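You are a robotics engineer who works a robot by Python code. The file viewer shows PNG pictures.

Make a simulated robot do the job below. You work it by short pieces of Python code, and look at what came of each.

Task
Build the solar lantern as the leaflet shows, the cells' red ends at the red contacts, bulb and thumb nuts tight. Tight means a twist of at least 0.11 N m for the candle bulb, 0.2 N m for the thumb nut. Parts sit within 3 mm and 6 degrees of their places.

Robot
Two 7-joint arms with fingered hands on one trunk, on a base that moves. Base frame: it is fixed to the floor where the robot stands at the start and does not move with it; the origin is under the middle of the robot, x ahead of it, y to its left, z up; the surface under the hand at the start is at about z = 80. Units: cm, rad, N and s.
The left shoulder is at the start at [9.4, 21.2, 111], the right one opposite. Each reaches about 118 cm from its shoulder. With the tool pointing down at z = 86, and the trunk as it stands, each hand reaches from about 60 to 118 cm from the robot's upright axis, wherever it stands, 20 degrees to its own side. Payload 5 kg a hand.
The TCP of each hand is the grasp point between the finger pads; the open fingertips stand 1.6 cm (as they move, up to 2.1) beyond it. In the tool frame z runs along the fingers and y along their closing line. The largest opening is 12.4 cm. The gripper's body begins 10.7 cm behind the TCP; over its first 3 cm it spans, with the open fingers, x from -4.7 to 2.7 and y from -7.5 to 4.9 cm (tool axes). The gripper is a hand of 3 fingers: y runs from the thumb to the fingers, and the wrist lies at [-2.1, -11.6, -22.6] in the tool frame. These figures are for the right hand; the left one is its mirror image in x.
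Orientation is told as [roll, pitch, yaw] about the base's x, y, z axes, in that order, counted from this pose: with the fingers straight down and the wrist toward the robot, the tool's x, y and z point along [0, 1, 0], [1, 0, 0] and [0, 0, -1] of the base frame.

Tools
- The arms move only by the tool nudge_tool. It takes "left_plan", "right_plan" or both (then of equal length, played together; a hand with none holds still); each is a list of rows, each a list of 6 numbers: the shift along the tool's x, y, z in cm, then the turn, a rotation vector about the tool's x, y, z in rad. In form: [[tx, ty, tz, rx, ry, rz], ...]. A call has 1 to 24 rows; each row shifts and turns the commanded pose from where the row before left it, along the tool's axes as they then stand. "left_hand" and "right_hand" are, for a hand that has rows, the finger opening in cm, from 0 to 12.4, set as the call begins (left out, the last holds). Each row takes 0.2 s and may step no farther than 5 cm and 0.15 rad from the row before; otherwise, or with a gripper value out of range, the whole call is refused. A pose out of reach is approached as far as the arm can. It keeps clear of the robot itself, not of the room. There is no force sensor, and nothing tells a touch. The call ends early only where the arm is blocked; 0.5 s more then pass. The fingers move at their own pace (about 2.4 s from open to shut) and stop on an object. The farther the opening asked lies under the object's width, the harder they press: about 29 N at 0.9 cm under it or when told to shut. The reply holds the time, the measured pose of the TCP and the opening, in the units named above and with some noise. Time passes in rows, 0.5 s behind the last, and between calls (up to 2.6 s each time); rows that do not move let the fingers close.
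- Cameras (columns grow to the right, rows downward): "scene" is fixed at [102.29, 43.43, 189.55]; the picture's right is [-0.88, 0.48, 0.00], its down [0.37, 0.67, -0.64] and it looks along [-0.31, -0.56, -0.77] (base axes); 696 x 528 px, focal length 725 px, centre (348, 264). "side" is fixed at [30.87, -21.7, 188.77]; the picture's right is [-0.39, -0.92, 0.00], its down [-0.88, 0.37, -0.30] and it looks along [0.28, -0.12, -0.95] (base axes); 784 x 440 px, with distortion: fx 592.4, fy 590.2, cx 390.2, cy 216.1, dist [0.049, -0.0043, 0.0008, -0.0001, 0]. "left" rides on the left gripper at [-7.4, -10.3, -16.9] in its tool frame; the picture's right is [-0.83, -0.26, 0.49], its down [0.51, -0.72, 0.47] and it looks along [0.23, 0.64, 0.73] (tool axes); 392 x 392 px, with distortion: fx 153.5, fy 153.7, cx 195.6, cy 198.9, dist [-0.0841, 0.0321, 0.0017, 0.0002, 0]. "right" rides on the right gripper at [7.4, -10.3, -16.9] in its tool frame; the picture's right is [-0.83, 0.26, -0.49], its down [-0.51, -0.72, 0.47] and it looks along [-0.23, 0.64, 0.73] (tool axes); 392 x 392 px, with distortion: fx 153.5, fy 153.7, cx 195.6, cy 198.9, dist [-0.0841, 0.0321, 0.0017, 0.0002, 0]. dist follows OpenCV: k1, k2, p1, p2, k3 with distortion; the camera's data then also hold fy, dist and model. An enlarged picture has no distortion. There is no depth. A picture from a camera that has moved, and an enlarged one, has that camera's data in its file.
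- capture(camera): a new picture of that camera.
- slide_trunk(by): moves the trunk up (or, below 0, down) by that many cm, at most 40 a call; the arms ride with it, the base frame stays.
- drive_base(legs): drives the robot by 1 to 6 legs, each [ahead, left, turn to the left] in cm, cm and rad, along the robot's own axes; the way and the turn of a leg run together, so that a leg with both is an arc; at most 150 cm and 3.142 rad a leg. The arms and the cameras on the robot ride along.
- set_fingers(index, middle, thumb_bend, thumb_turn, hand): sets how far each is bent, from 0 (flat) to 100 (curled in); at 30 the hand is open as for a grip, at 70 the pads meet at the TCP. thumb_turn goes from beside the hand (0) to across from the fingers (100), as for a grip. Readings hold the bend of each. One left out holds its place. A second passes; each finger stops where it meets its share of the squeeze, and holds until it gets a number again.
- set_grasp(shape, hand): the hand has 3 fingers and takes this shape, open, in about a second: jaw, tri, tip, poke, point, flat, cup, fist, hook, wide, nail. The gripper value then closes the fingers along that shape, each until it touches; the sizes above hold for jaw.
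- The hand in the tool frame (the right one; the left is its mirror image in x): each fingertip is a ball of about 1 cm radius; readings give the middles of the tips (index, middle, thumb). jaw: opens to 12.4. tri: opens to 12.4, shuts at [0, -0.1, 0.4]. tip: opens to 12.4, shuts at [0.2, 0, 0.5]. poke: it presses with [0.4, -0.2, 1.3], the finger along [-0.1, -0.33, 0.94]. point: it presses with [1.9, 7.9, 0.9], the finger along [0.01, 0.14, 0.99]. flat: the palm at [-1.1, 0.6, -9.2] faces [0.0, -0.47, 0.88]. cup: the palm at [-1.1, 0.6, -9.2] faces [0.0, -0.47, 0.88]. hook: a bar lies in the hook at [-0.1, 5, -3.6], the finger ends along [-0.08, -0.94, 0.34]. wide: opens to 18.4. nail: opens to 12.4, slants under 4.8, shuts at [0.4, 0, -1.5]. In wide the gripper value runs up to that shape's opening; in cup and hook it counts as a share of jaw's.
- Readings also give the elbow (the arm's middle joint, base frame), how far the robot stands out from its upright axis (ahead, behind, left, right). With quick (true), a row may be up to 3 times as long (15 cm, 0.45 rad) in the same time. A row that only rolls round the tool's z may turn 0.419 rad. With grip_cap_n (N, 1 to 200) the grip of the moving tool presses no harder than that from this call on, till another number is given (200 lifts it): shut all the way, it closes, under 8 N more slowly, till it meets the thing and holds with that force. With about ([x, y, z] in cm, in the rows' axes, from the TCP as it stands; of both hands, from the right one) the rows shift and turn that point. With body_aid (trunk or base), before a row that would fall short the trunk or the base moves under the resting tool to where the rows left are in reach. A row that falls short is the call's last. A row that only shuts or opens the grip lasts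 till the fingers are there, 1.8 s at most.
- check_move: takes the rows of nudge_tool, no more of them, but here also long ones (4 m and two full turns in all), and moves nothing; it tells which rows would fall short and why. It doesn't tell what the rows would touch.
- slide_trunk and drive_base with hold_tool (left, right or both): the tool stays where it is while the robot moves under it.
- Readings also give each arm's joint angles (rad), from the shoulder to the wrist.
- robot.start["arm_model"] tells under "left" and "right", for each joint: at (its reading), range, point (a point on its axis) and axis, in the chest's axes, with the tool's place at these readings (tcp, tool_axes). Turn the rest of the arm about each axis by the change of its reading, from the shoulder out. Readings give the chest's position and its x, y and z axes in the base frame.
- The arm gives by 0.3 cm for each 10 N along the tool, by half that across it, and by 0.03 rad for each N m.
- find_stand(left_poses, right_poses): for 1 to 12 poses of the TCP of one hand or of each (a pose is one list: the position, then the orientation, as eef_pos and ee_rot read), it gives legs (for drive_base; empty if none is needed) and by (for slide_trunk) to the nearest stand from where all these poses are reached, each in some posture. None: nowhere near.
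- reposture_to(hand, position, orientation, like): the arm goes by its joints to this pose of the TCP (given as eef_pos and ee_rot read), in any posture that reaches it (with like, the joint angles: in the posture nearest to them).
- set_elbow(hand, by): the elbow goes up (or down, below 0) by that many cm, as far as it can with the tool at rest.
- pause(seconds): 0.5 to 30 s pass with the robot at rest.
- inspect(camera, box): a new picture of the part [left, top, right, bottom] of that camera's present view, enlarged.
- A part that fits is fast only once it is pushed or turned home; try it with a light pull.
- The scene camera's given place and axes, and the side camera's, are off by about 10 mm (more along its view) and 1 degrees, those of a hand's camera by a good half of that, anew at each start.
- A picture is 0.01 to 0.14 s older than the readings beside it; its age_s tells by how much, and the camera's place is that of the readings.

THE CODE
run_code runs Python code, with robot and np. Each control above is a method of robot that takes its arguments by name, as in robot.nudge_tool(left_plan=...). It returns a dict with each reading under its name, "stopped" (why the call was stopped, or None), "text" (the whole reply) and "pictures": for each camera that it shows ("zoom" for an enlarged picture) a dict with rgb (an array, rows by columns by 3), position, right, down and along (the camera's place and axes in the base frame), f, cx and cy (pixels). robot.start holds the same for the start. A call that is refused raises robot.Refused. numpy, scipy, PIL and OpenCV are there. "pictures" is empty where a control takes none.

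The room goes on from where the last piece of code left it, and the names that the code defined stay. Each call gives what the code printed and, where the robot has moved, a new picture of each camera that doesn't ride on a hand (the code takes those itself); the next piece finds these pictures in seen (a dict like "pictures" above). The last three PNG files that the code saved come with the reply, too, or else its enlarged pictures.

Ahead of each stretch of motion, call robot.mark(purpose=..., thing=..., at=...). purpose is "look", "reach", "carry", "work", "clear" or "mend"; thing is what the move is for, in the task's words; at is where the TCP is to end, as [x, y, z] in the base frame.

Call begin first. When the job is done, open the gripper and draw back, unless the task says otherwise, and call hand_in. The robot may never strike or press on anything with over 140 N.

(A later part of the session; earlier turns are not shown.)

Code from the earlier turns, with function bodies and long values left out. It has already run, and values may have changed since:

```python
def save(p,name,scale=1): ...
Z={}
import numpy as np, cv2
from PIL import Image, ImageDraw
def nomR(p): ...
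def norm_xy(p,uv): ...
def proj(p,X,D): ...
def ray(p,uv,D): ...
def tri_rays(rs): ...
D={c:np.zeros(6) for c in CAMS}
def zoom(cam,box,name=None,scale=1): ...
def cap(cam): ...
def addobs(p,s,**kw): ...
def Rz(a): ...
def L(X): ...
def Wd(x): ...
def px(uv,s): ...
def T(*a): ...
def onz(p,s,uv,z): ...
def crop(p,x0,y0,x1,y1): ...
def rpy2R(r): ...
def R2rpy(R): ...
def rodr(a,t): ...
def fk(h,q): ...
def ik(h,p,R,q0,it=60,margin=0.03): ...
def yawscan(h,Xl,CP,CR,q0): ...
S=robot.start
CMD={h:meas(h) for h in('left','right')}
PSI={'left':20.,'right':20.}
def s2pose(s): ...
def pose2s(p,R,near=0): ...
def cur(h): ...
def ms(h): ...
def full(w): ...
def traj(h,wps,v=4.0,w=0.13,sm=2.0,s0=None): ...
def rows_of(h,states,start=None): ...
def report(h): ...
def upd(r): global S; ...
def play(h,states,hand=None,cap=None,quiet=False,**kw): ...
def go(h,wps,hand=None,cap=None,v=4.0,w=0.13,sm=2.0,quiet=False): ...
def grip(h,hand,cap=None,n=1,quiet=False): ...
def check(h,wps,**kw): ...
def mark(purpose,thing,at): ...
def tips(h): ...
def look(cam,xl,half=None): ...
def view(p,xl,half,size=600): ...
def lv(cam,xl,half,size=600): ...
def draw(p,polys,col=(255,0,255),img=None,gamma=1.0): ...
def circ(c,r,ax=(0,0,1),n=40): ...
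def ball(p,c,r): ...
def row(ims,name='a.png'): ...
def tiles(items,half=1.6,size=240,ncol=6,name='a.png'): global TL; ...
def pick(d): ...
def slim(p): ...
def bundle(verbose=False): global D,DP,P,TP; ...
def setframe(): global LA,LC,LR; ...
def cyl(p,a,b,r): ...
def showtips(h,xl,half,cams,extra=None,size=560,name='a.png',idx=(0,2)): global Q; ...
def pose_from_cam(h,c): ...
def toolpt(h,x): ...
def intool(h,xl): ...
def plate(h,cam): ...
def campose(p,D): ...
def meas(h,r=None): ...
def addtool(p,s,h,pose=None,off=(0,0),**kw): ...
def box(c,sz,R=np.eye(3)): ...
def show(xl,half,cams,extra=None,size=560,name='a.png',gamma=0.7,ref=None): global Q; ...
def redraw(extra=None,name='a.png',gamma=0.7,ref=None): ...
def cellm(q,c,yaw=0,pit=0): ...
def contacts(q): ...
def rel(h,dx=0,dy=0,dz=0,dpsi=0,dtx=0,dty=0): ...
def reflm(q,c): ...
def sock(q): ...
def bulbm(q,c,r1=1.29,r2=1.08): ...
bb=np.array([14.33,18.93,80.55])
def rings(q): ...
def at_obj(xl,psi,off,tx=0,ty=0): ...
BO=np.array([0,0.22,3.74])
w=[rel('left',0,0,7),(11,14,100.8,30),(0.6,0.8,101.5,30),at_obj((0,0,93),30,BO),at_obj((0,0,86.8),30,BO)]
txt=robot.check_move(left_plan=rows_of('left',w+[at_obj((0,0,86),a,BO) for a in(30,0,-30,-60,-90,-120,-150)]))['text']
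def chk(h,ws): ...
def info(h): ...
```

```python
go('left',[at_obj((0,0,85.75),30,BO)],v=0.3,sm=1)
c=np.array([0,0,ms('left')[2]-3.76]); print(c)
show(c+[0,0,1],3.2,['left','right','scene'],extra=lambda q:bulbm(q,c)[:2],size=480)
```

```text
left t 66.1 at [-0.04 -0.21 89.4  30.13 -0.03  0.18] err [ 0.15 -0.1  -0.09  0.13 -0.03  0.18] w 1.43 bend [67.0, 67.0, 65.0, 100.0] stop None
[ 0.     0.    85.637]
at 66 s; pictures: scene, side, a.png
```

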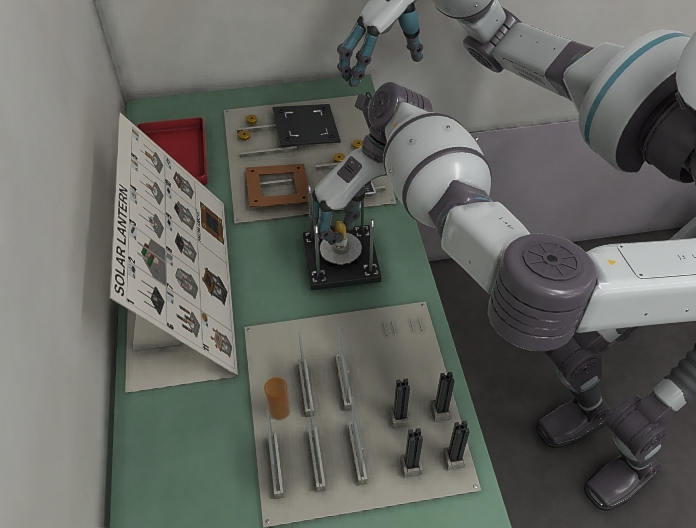

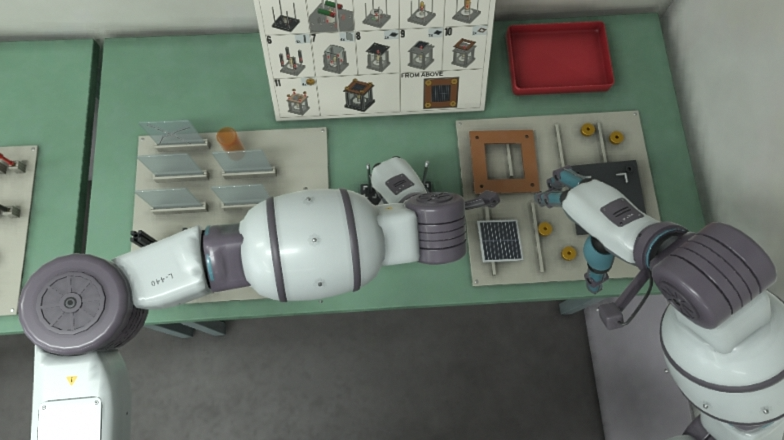

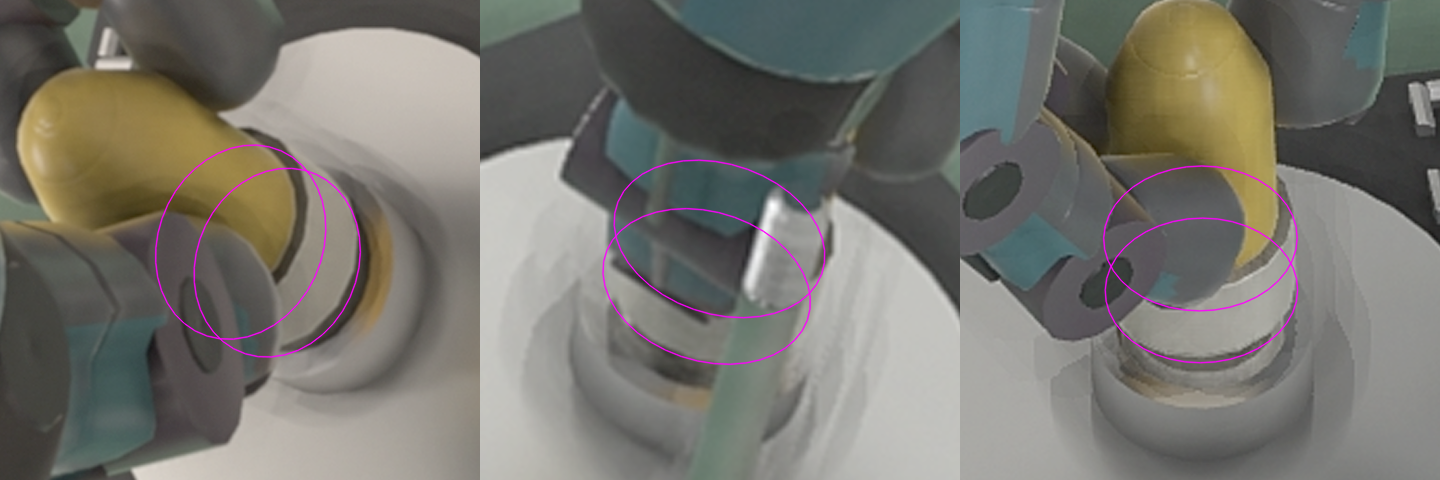

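```python
go('left',[at_obj((0,0,85.35),30,BO)],v=0.25,sm=1); print(S['left_fingertips'])
c=np.array([0,0,85.35])
show(c+[0,0,0.6],2.2,['left','right','scene'],extra=lambda q:bulbm(q,c)[:2],size=420)
```

```text
left t 67.2 at [-0.11 -0.09 89.2  30.13 -0.03  0.15] err [ 0.08  0.02  0.11  0.13 -0.03  0.15] w 1.15 bend [67.0, 67.0, 66.0, 100.0] stop None
[[-1.2, 1.39, 0.48], [1.39, 1.51, 0.45], [-0.03, -1.88, 0.43]]
at 67 s; pictures: scene, side, a.png
```

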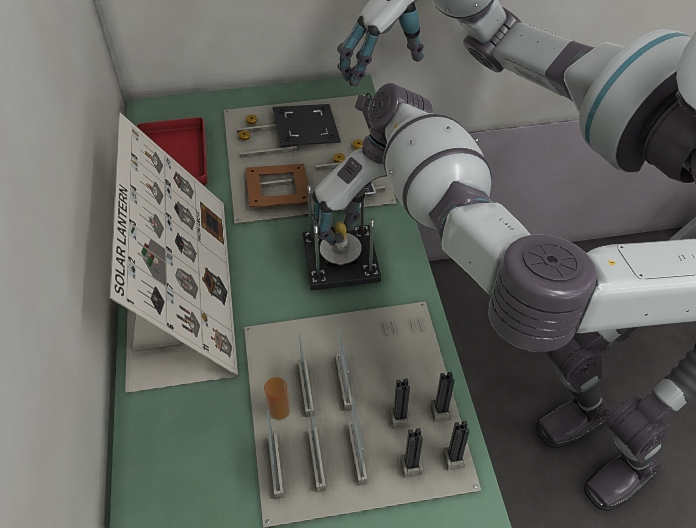

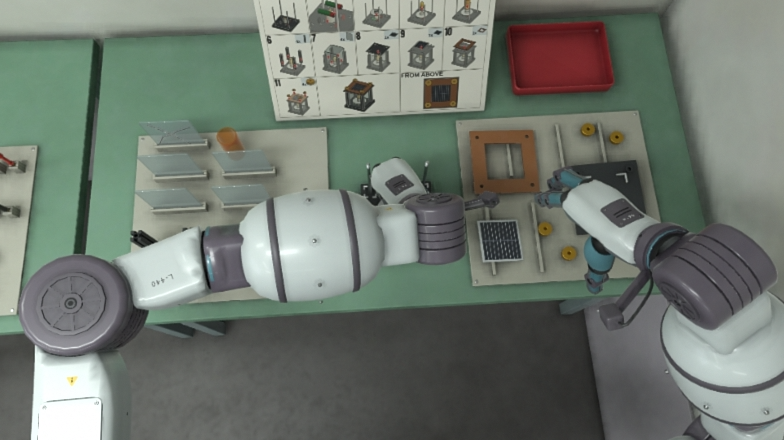

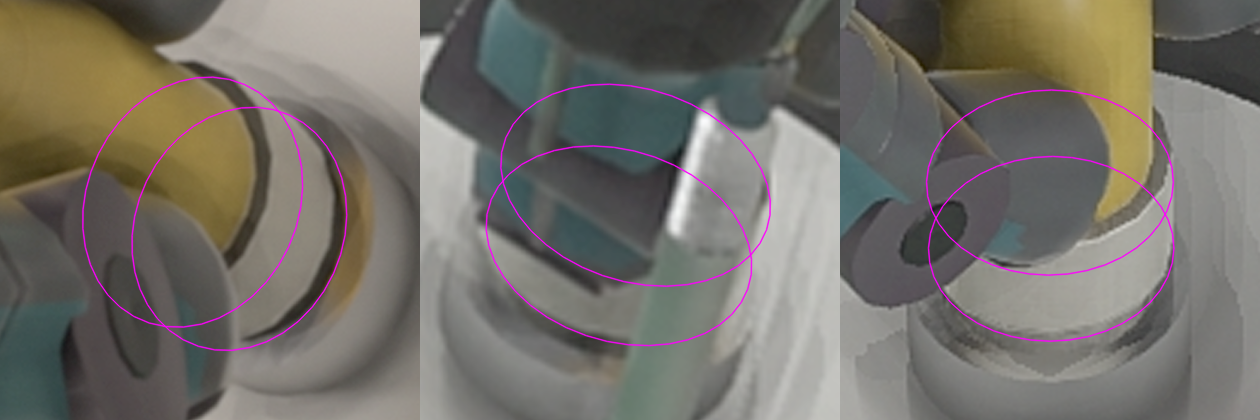

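```python
def turn_states(h,axis_xy,z0,z1,p0,p1,off,step=8.3,ease=True):
    n=int(np.ceil(abs(p1-p0)/step))+(1 if ease else 0)
    wgt=np.ones(n)
    if ease and n>2: wgt[0]=wgt[-1]=0.5
    f=np.cumsum(wgt)/wgt.sum()
    return np.array([at_obj((axis_xy[0],axis_xy[1],z0+(z1-z0)*t),p0+(p1-p0)*t,off) for t in f])
mark('work','candle bulb',at_obj((0,0,85.3),-140,BO))
play('left',turn_states('left',(0,0),85.35,85.28,30,-140,BO),cap=10); print(S['left_fingertips']); info('left')
c=np.array([0,0,85.35])
show(c+[0,0,0.6],2.2,['left','right','side'],extra=lambda q:bulbm(q,c)[:2],size=420)
```

```text
left t 72.1 at [   0.19    0.23   89.19 -140.1    -0.06    0.03] err [ 0.02  0.09  0.17 -0.1  -0.06  0.03] w 1.27 bend [67.0, 67.0, 66.0, 100.0] stop None
[[-1.29, 1.43, 0.51], [1.39, 1.51, 0.45], [0.14, -1.7, 0.33]]
['left_joint angles: [2.162, -0.246, -1.518, 1.007, 2.169, -1.588, -1.532]', 'left_elbow: [55.04, 5.84, 110.13]', "left joints allow a turn about the tool's z of: [0.524, -3.665]", 'chest position: [7.82, -0.03, 111.96]']
at 72 s; pictures: scene, side, a.png
```

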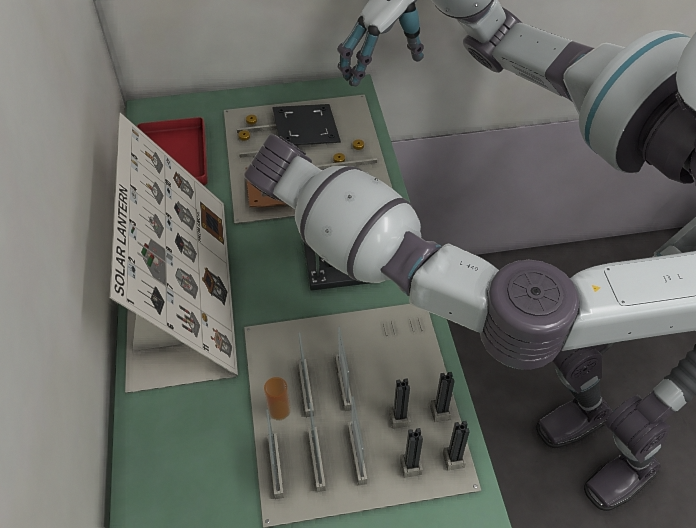

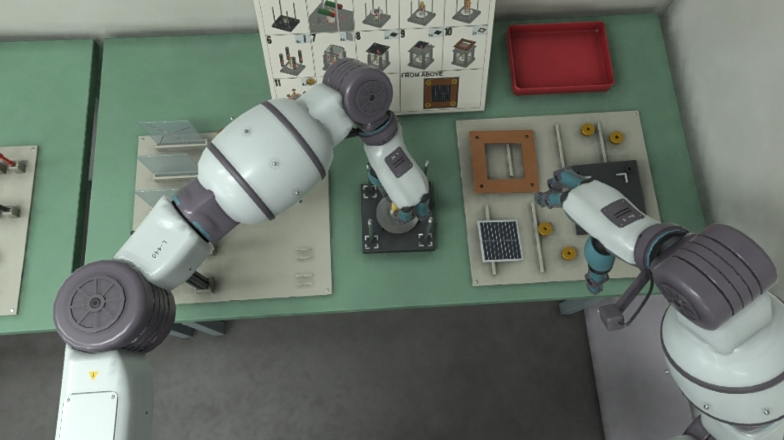

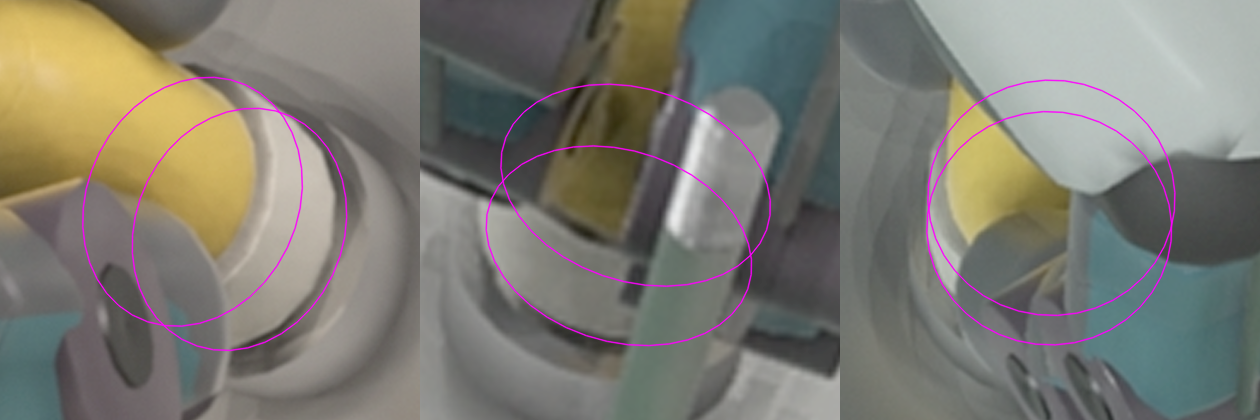

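```python
def roll(h,dpsi,off,step=0.3,hand=None,cap=None,pre=0,quiet=False):
    a=-np.radians(dpsi); n=int(np.ceil(abs(a)/step))+1; wg=np.ones(n)
    if n>2: wg[0]=wg[-1]=0.5
    rows=[[0]*6]*pre+[[0,0,0,0,0,float(a*x/wg.sum())] for x in wg]
    kw={h+'_plan':rows,'about':[float(off[0]),float(off[1]),0.]}
    if hand is not None: kw[h+'_hand']=float(hand)
    if cap is not None: kw['grip_cap_n']=cap
    r=upd(robot.nudge_tool(**kw)); p,R=CMD[h]; o=np.array([off[0],off[1],0]); R2=R@Rz(a); CMD[h]=(p+R@o-R2@o,R2); PSI[h]+=dpsi
    if r['stopped']:
        print('STOPPED',r['text']); report(h); CMD[h]=meas(h); raise RuntimeError('stopped')
    if not quiet: report(h); print('   tips',S[h+'_fingertips'])
grip('left',3.0,quiet=True)
roll('left',175,BO,step=0.3)
SB=[lv('scene',(0,0,86),2.2,420)]
grip('left',0,cap=10,quiet=True); print(S['left_fingertips'])
LB=[lv('left',(0,0,86),2.2,420)]
roll('left',-180,BO,step=0.22)
LB.append(lv('left',(0,0,86),2.2,420))
row([draw(q,bulbm(q,(0,0,85.35))[:1],gamma=.7) for q in SB+LB])
```

```text
left t 76.4 at [-0.16 -0.23 89.11 34.93 -0.06 -0.2 ] err [ 0.02 -0.11  0.09 -0.07 -0.06 -0.2 ] w 3.0 bend [60.0, 61.0, 60.0, 100.0] stop None
   tips [[-1.32, 2.57, 0.5], [1.21, 2.43, 0.53], [-0.07, -2.6, 0.35]]
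[[-1.23, 1.48, 0.52], [1.23, 1.56, 0.6], [0.01, -1.8, 0.22]]
left t 81.6 at [   0.17    0.17   89.06 -145.1    -0.24    0.22] err [-0.01  0.04  0.04 -0.1  -0.24  0.22] w 1.52 bend [67.0, 67.0, 64.0, 100.0] stop None
   tips [[-1.23, 1.48, 0.52], [1.24, 1.33, 0.53], [-0.02, -1.91, 0.34]]
at 82 s; pictures: scene, side, a.png
```

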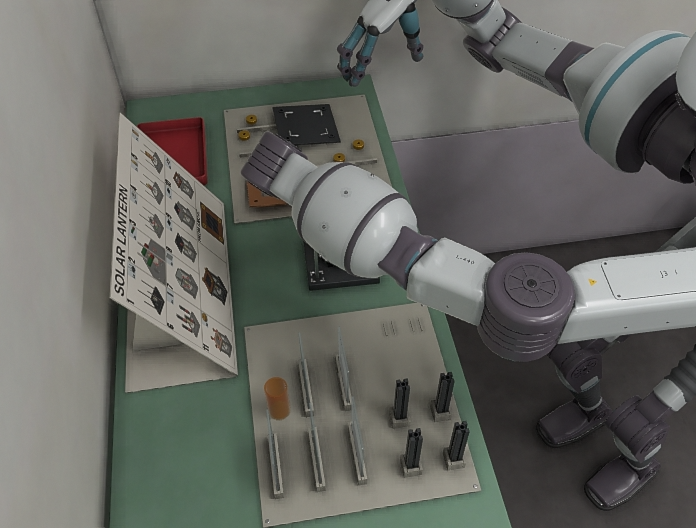

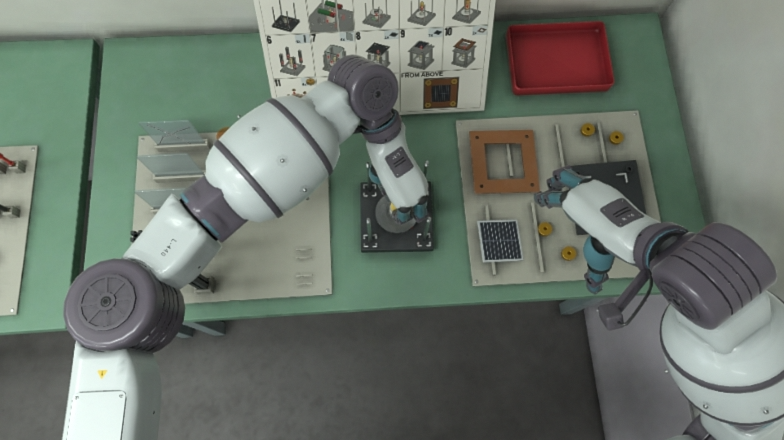

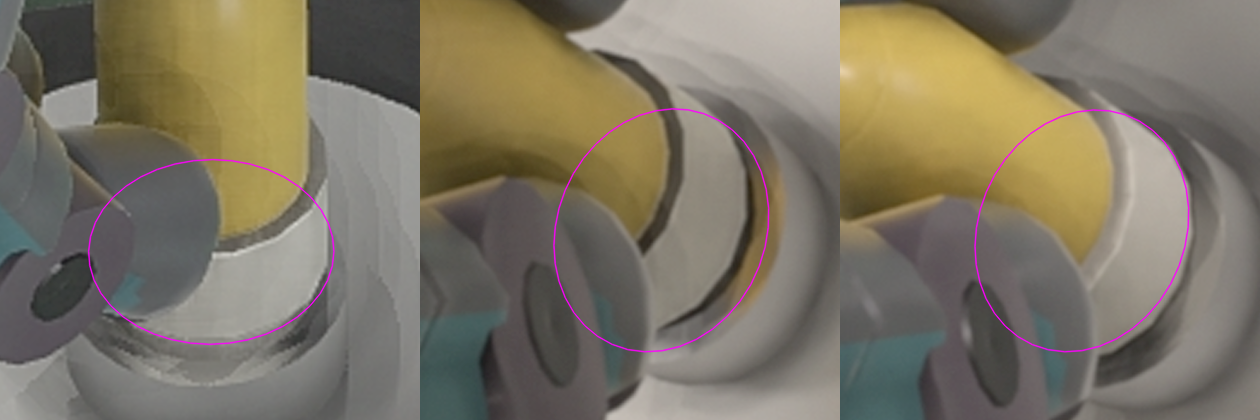

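```python
BP=np.array([0,0,0.])
def Bp(x,bp=None):
    bp=BP if bp is None else bp
    return np.array(x,float)@Rz(np.radians(bp[2])).T+[bp[0],bp[1],0]
ROD={'FL':(5,5),'FR':(5,-5),'NL':(-5,5),'NR':(-5,-5)}
def basem(q):
    out=[Bp(x) for x in box((0,0,81.2),(13.5,13.5,2.0))]
    for x,y in ROD.values(): out+=cyl(q,Bp((x,y,82.2)),Bp((x,y,96.2)),.3)
    return out
q=lv('side',(0,0,88),10,900); q2=lv('right',(0,0,88),11,900); Q={'side':q,'right':q2}
redraw(basem)
```

```text
at 82 s; pictures: a.png
```

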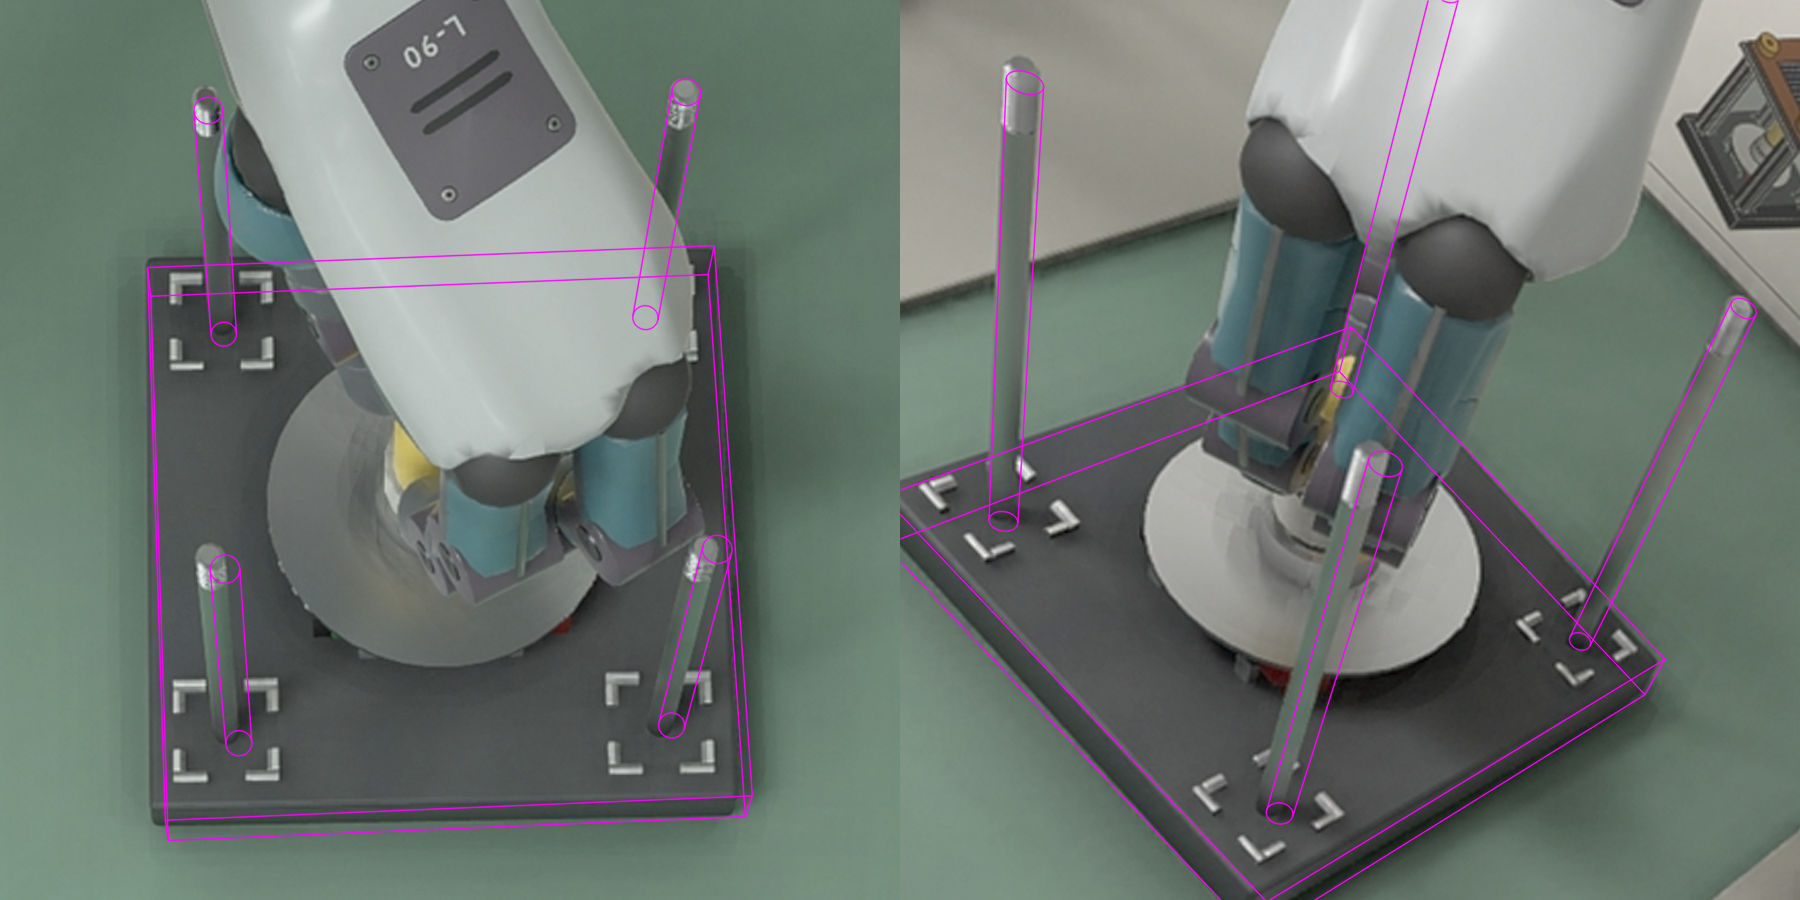

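```python
lib7='''
from scipy.optimize import minimize
from scipy.ndimage import map_coordinates, gaussian_filter
def rect(p,z,half=9.0,res=0.03,c=(0,0)):
    n=int(2*half/res); g=(np.arange(n)-(n-1)/2)*res
    X=np.stack([c[0]-g[:,None]+0*g[None,:],c[1]-g[None,:]+0*g[:,None],np.full((n,n),z)],-1)
    uv=proj(p,Wd(X.reshape(-1,3)),D).reshape(n,n,2).astype(np.float32)
    return cv2.remap(np.ascontiguousarray(p['rgb']),uv[...,0],uv[...,1],cv2.INTER_CUBIC)
def basepose(setit=True,ref=None,quiet=False):
    global BP
    res=0.03; cur_=rect(look('side',(0,0,82.2),9),82.25).astype(float); ref=(BREF if ref is None else ref).astype(float); n=ref.shape[0]
    g=(np.arange(n)-(n-1)/2)*res; xx,yy=-g[:,None]+0*g,-g[None,:]+0*g[:,None]
    gm=np.hypot(*np.gradient(gaussian_filter(ref.mean(2),3)))
    m=(np.maximum(abs(xx),abs(yy))<7.4)&(np.hypot(xx,yy)>5.0)&(gm>0.6)&BMASK
    I,J=np.nonzero(m); I,J=I[::3],J[::3]; pts=np.stack([xx[I,J],yy[I,J],0*I],1); b=BP.copy()
    for sg in(7,3,1.2):
        R_=gaussian_filter(ref,(sg,sg,0))[I,J]; C_=gaussian_filter(cur_,(sg,sg,0))
        def f(v):
            q=Bp(pts,v*[1,1,10]); co=[(n-1)/2-q[:,0]/res,(n-1)/2-q[:,1]/res]
            d=np.stack([map_coordinates(C_[...,k],co,order=1) for k in range(3)],1)-R_; e=(d**2).sum(1)
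            return (e/(e+35**2)).mean()
        v0=b/[1,1,10]; s=minimize(f,v0,method='Nelder-Mead',options=dict(initial_simplex=np.vstack([v0,v0+np.eye(3)*sg*0.02]),xatol=2e-3,fatol=1e-5)); b=s.x*[1,1,10]
    if not quiet: print('base pose',b.round(2),'cost',round(s.fun,2))
    if setit: BP=b
    return b
def fit2d(a,b):
    a=np.array(a,float)[:,:2];b=np.array(b,float)[:,:2]; ac,bc=a-a.mean(0),b-b.mean(0); th=np.arctan2((ac[:,0]*bc[:,1]-ac[:,1]*bc[:,0]).sum(),(ac*bc).sum()); t=b.mean(0)-Rz(th)[:2,:2]@a.mean(0)
    return np.array([t[0],t[1],np.degrees(th)]),np.abs(a@Rz(th)[:2,:2].T+t-b).max().round(3)
def oz(p,uv,z):
    c,d=ray(p,np.array(uv,float),D); return L(c+d*(z+LC[2]-c[2])/d[2])
'''
open('lib7.py','w').write(lib7); exec(lib7)
BREF=rect(Z['base_side'],82.25); BMASK=np.ones(BREF.shape[:2],bool)
mk=np.zeros(BREF.shape[:2],np.uint8); n=mk.shape[0]
for x,y in ROD.values():
    a=np.array([x,y,82.2]); c0=L(campose(Z['base_side'],D)[0]); top=np.array([x,y,96.4]); b=c0+(top-c0)*(82.25-c0[2])/(top[2]-c0[2])
    cv2.line(mk,(int((n-1)/2-a[1]/.03),int((n-1)/2-a[0]/.03)),(int((n-1)/2-b[1]/.03),int((n-1)/2-b[0]/.03)),1,34)
BMASK=mk==0
basepose()
print(fit2d([ROD[k] for k in('FL','FR','NL','NR')],[oz(q,uv,96.25) for uv in[(205,97),(685,90),(209,555),(706,546)]]))
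addtool(q,1,'left',wm=(0,0)) if False else None
save(np.zeros((8,8,3)),'a.png')
```

```text
base pose [ 0.17  0.17 -1.4 ] cost 0.23
(array([ 0.16 ,  0.147, -1.345]), np.float64(0.046))
at 82 s; pictures: a.png
```

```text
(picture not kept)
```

```python
BO=np.array([0,0.1,3.74])
s=at_obj((BP[0]-0.08,BP[1]-0.07,85.28),PSI['left'],BO); print(s-cur('left'))
play('left',[s],hand=3.0,quiet=True)
roll('left',180,BO,step=0.3)
basepose() 
SB.append(lv('scene',Bp((0,0,86)),2.2,420))
def gapm(q): return [circ(Bp((0,0,85.2)),1.29),circ(Bp((0,0,86.45)),1.29),circ(Bp((0,0,84.95)),1.5)]
row([draw(q,[],gamma=.7) for q in SB]+[draw(SB[-1],gapm(q),gamma=.7)])
```

```text
[-0.01   0.031  0.     0.     0.     0.   ]
left t 86.0 at [ 0.04  0.01 89.09 34.8  -0.02 -0.42] err [ 0.03 -0.03  0.07 -0.2  -0.02 -0.42] w 3.13 bend [61.0, 61.0, 59.0, 100.0] stop None
   tips [[-1.13, 2.41, 0.55], [1.16, 2.29, 0.44], [0.03, -2.65, 0.24]]
base pose [-0.12  1.05  4.  ] cost 0.67
at 86 s; pictures: scene, side, a.png
```

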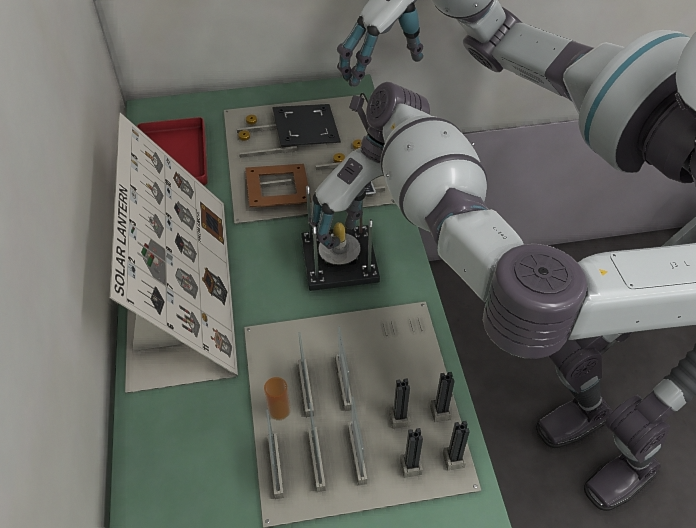

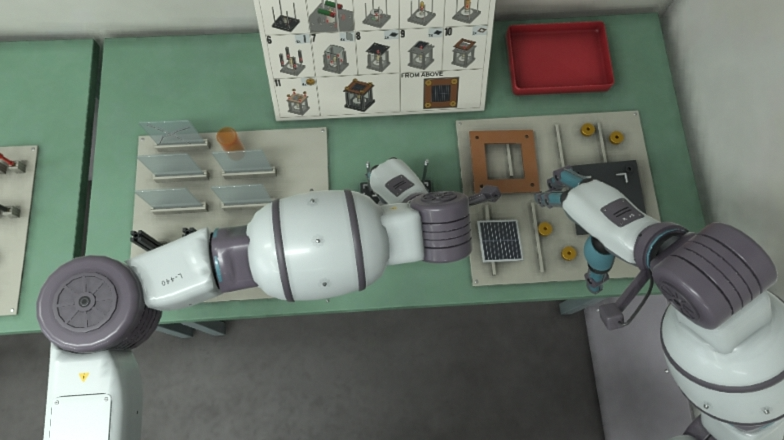

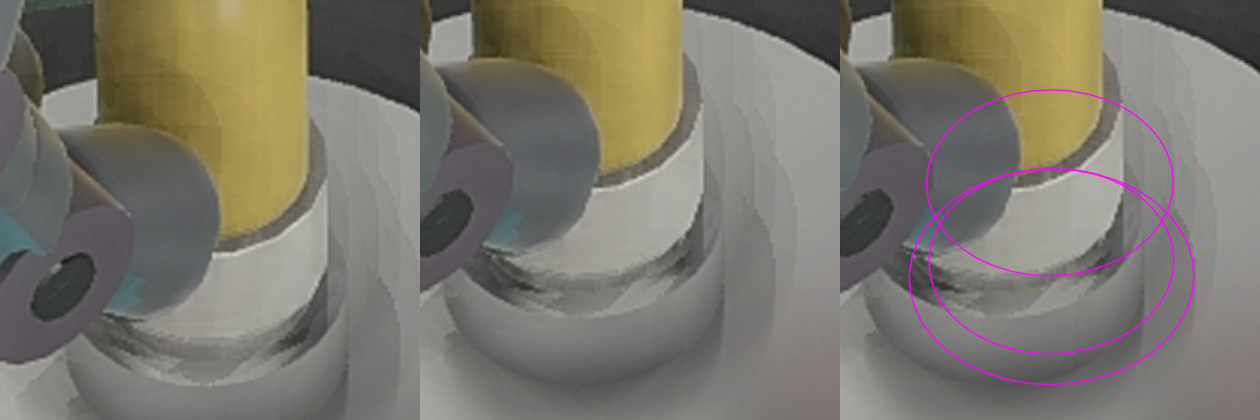

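```python
BP=np.array([0.17,0.17,-1.4])
import os,glob
fs=sorted(glob.glob('*_*.png')); print(len(fs),fs[-3:]); print(Image.open(fs[-1]).info)
q=lv('scene',Bp((0,0,88)),9,1000); Q={'scene':q}
q2=lv('scene',Bp((0,0,88)),3.4,1000)
def bulb2(q,c):
    c=np.array(c,float); return [circ(c+[0,0,0.08],1.29),circ(c+[0,0,1.22],1.29),circ(c+[0,0,5.0],0.62),[c+[0,0,5.6]]]
q3=view(Z['l_scene'],bb+[0,0,2.6],3.4,1000)
row([draw(q,basem(q),gamma=.7)[:,100:900],draw(q2,bulb2(q2,Bp((0,0,85.4))),gamma=.7)[:,250:750],draw(q3,bulb2(q3,bb),gamma=.7)[:,250:750]])
```

```text
0 []
Traceback (most recent call last):
  File "code53", line 4, in <module>
    fs=sorted(glob.glob('*_*.png')); print(len(fs),fs[-3:]); print(Image.open(fs[-1]).info)
                                                                              ~~^^^^
IndexError: list index out of range
at 86 s; pictures: none, as the robot has not moved
```

```python
q=lv('scene',Bp((0,0,88)),9,1000); Q={'scene':q}
q2=lv('scene',Bp((0,0,88)),3.4,1000)
def bulb2(q,c):
    c=np.array(c,float); return [circ(c+[0,0,0.08],1.29),circ(c+[0,0,1.22],1.29),circ(c+[0,0,5.0],0.62),[c+[0,0,5.6]]]
q3=view(Z['l_scene'],bb+[0,0,2.6],3.4,1000)
row([draw(q,basem(q),gamma=.7)[:,100:900],draw(q2,bulb2(q2,Bp((0,0,85.4))),gamma=.7)[:,250:750],draw(q3,bulb2(q3,bb),gamma=.7)[:,250:750]])
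```

```text
at 86 s; pictures: a.png
```

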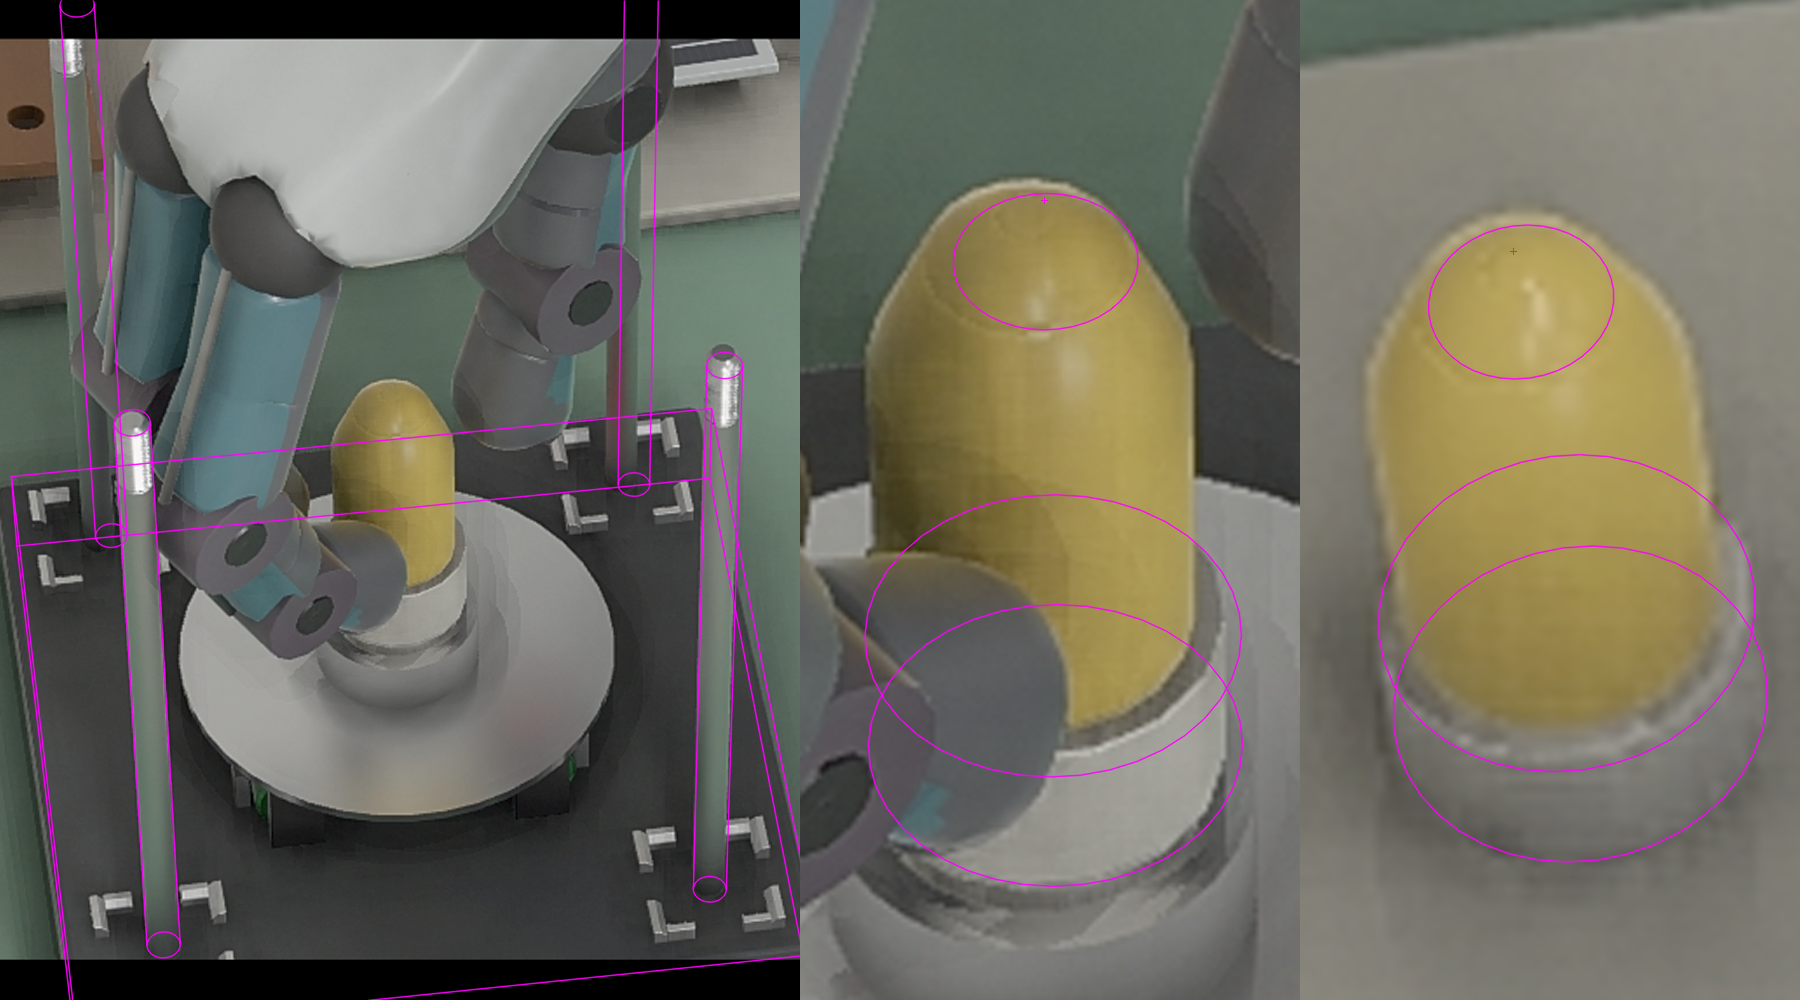

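```python
qs={k:lv('scene',Bp((*ROD[k],96.25)),1.0,240) for k in ROD}; ql={k:lv('left',Bp((*ROD[k],96.25)),1.0,240) for k in ROD}
row([draw(qs[k],[],gamma=.7) for k in ROD]+[draw(ql[k],[],gamma=.7) for k in('NR','FR')],'b.png')
kn=toolpt('left',(-1.9,5.3,-3.7))
def rng(q): return [circ(np.r_[BP[:2],z],r,n=90) for z in (kn[2],) for r in(6.0,6.77)]
show(kn,3.5,['left','scene','side','right'],extra=rng,size=420)
```

```text
at 86 s; pictures: b.png, a.png
```

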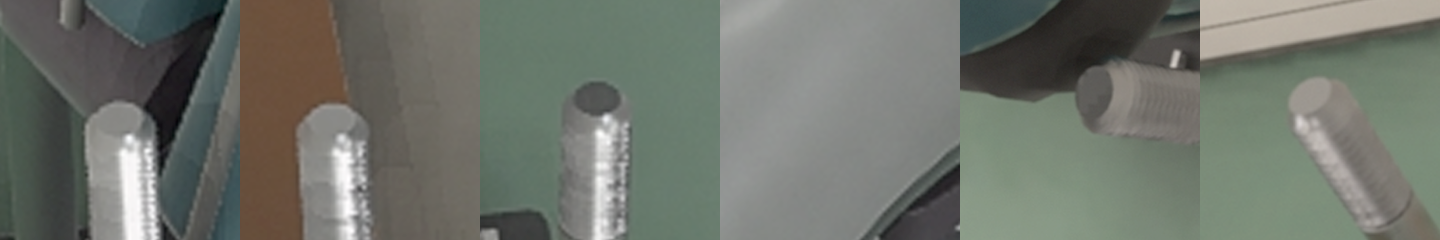

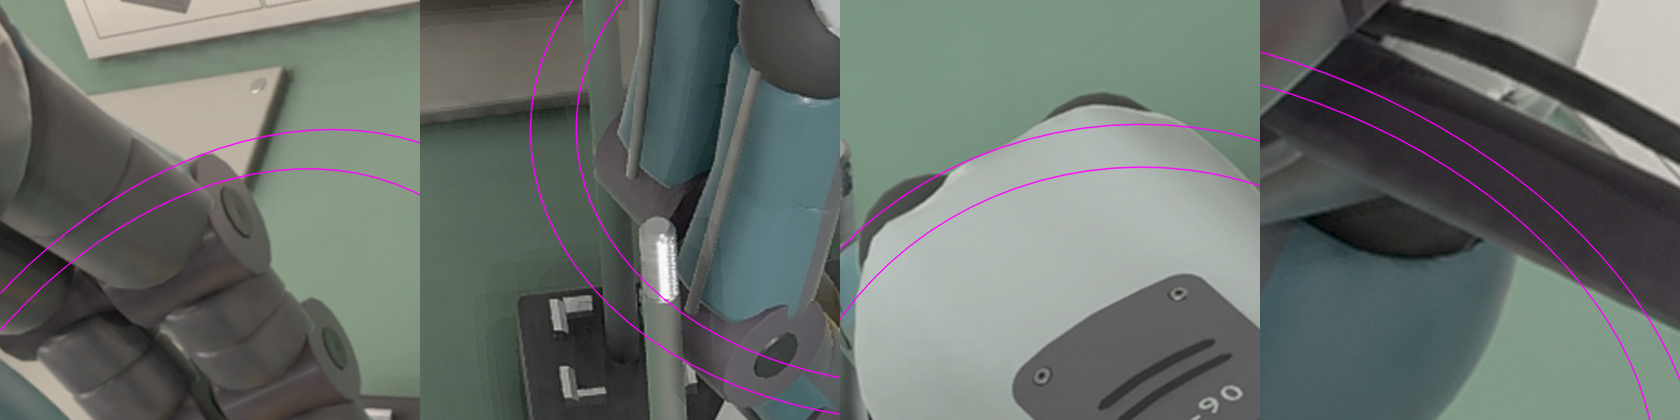

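```python
BP,e=fit2d([ROD[k] for k in('FL','FR','NL')],[oz(qs['FL'],(120,118),96.25),oz(qs['FR'],(92,120),96.25),oz(qs['NL'],(117,99),96.25)]); print(BP,e)
def hgt(cam='scene'):
    q=lv(cam,Bp((0,0,88)),3.4,800); return draw(q,bulb2(q,Bp((0,0,85.2))),gamma=.7)[:,200:600]
H=[hgt()]
s=at_obj((BP[0]-0.06,BP[1]-0.04,85.28),PSI['left'],BO); print(s-cur('left'))
play('left',[s,s],hand=0,cap=12,quiet=True); print(S['left_fingertips'],S['left_width'])
LB=[lv('left',Bp((0,0,86)),2.2,400)]
ax=(BP[0]-0.06,BP[1]-0.04)
play('left',turn_states('left',ax,85.2,85.1,35,-145,BO)); print(S['left_fingertips'])
LB.append(lv('left',Bp((0,0,86)),2.2,400))
b=basepose(False)
row([H[0],np.concatenate([draw(q,[],gamma=.7) for q in LB],0)])
```

```text
[ 0.278  0.033 -0.111] 0.01
[ 0.129 -0.107  0.     0.     0.     0.   ]
[[-1.35, 1.47, 0.52], [1.2, 1.58, 0.54], [-0.02, -2.22, 0.28]] 1.74
left t 92.0 at [   0.37    0.09   89.02 -145.13   -0.07    0.09] err [ 0.07  0.04  0.18 -0.13 -0.07  0.09] w 1.31 bend [68.0, 68.0, 65.0, 100.0] stop None
[[-1.32, 1.29, 0.49], [1.31, 1.44, 0.44], [0.04, -1.77, 0.28]]
base pose [ 0.38  0.03 -0.75] cost 0.24
at 92 s; pictures: scene, side, a.png
```

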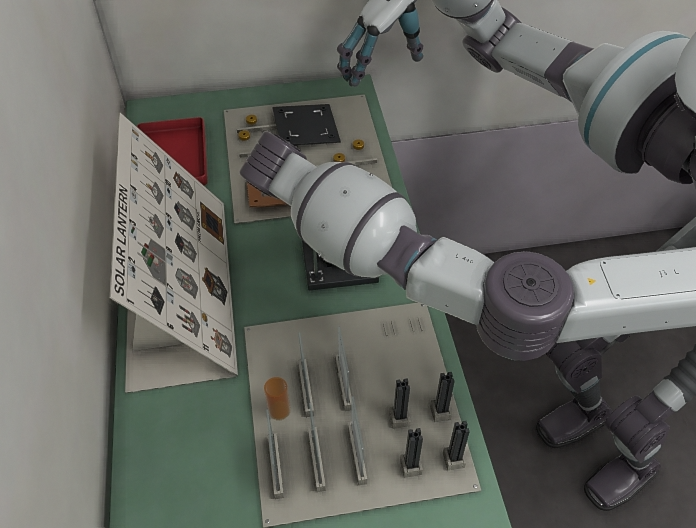

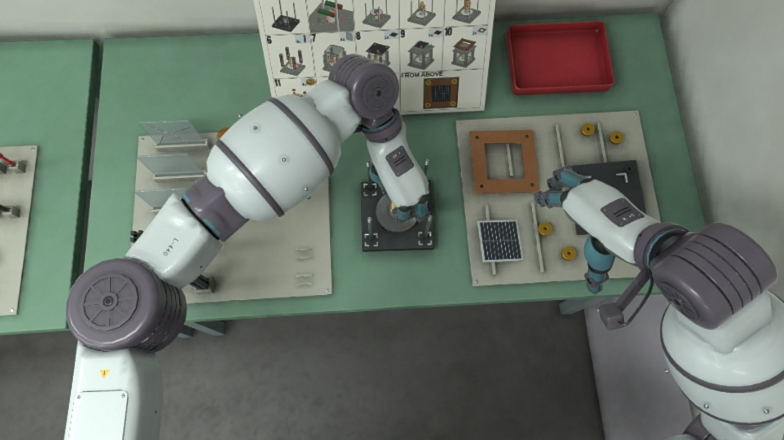

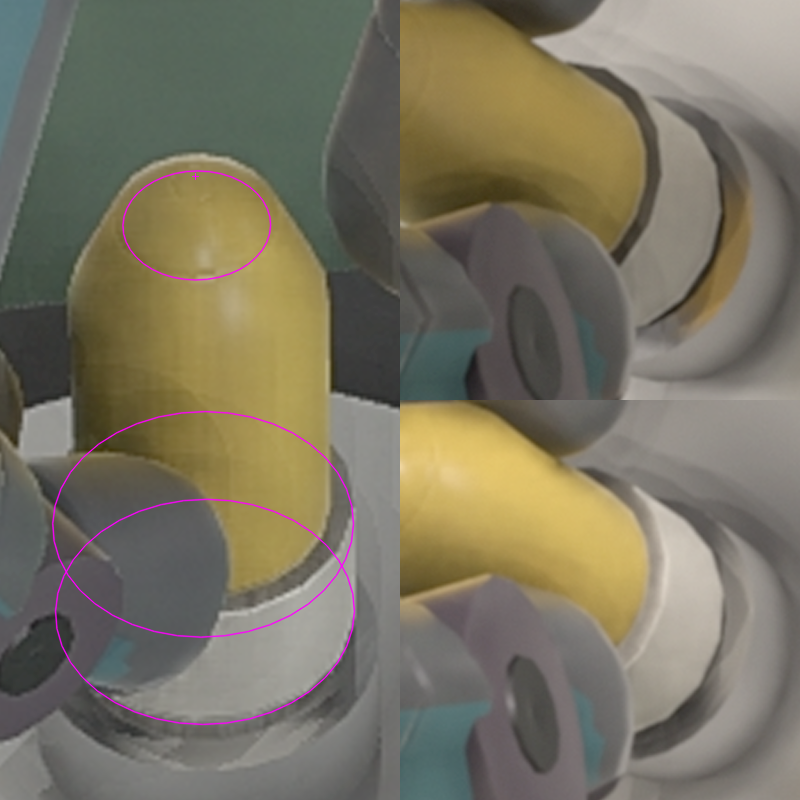

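```python
BP=b
s=at_obj((BP[0]-0.1,BP[1]-0.02,85.25),PSI['left'],BO); print(s-cur('left'))
play('left',[s],hand=2.5,quiet=True)
roll('left',180,BO,step=0.2)
def rodtiles(ks=('FL','FR','NL'),cam='scene'):
    global qs
    qs={k:lv(cam,Bp((*ROD[k],96.25)),1.0,200) for k in ks}; return np.concatenate([draw(qs[k],[],gamma=.7) for k in ks],0)
H.append(hgt())
t=rodtiles(('FL','FR','NL','NR'))
row([t,H[0],H[1]])
```

```text
[0.067 0.022 0.15  0.    0.    0.   ]
left t 96.6 at [ 0.18 -0.12 89.26 34.96 -0.14 -0.04] err [-0.02 -0.07  0.27 -0.04 -0.14 -0.04] w 2.65 bend [62.0, 62.0, 61.0, 100.0] stop None
   tips [[-1.3, 2.23, 0.46], [1.31, 2.21, 0.38], [0.03, -2.4, 0.25]]
at 97 s; pictures: scene, side, a.png
```

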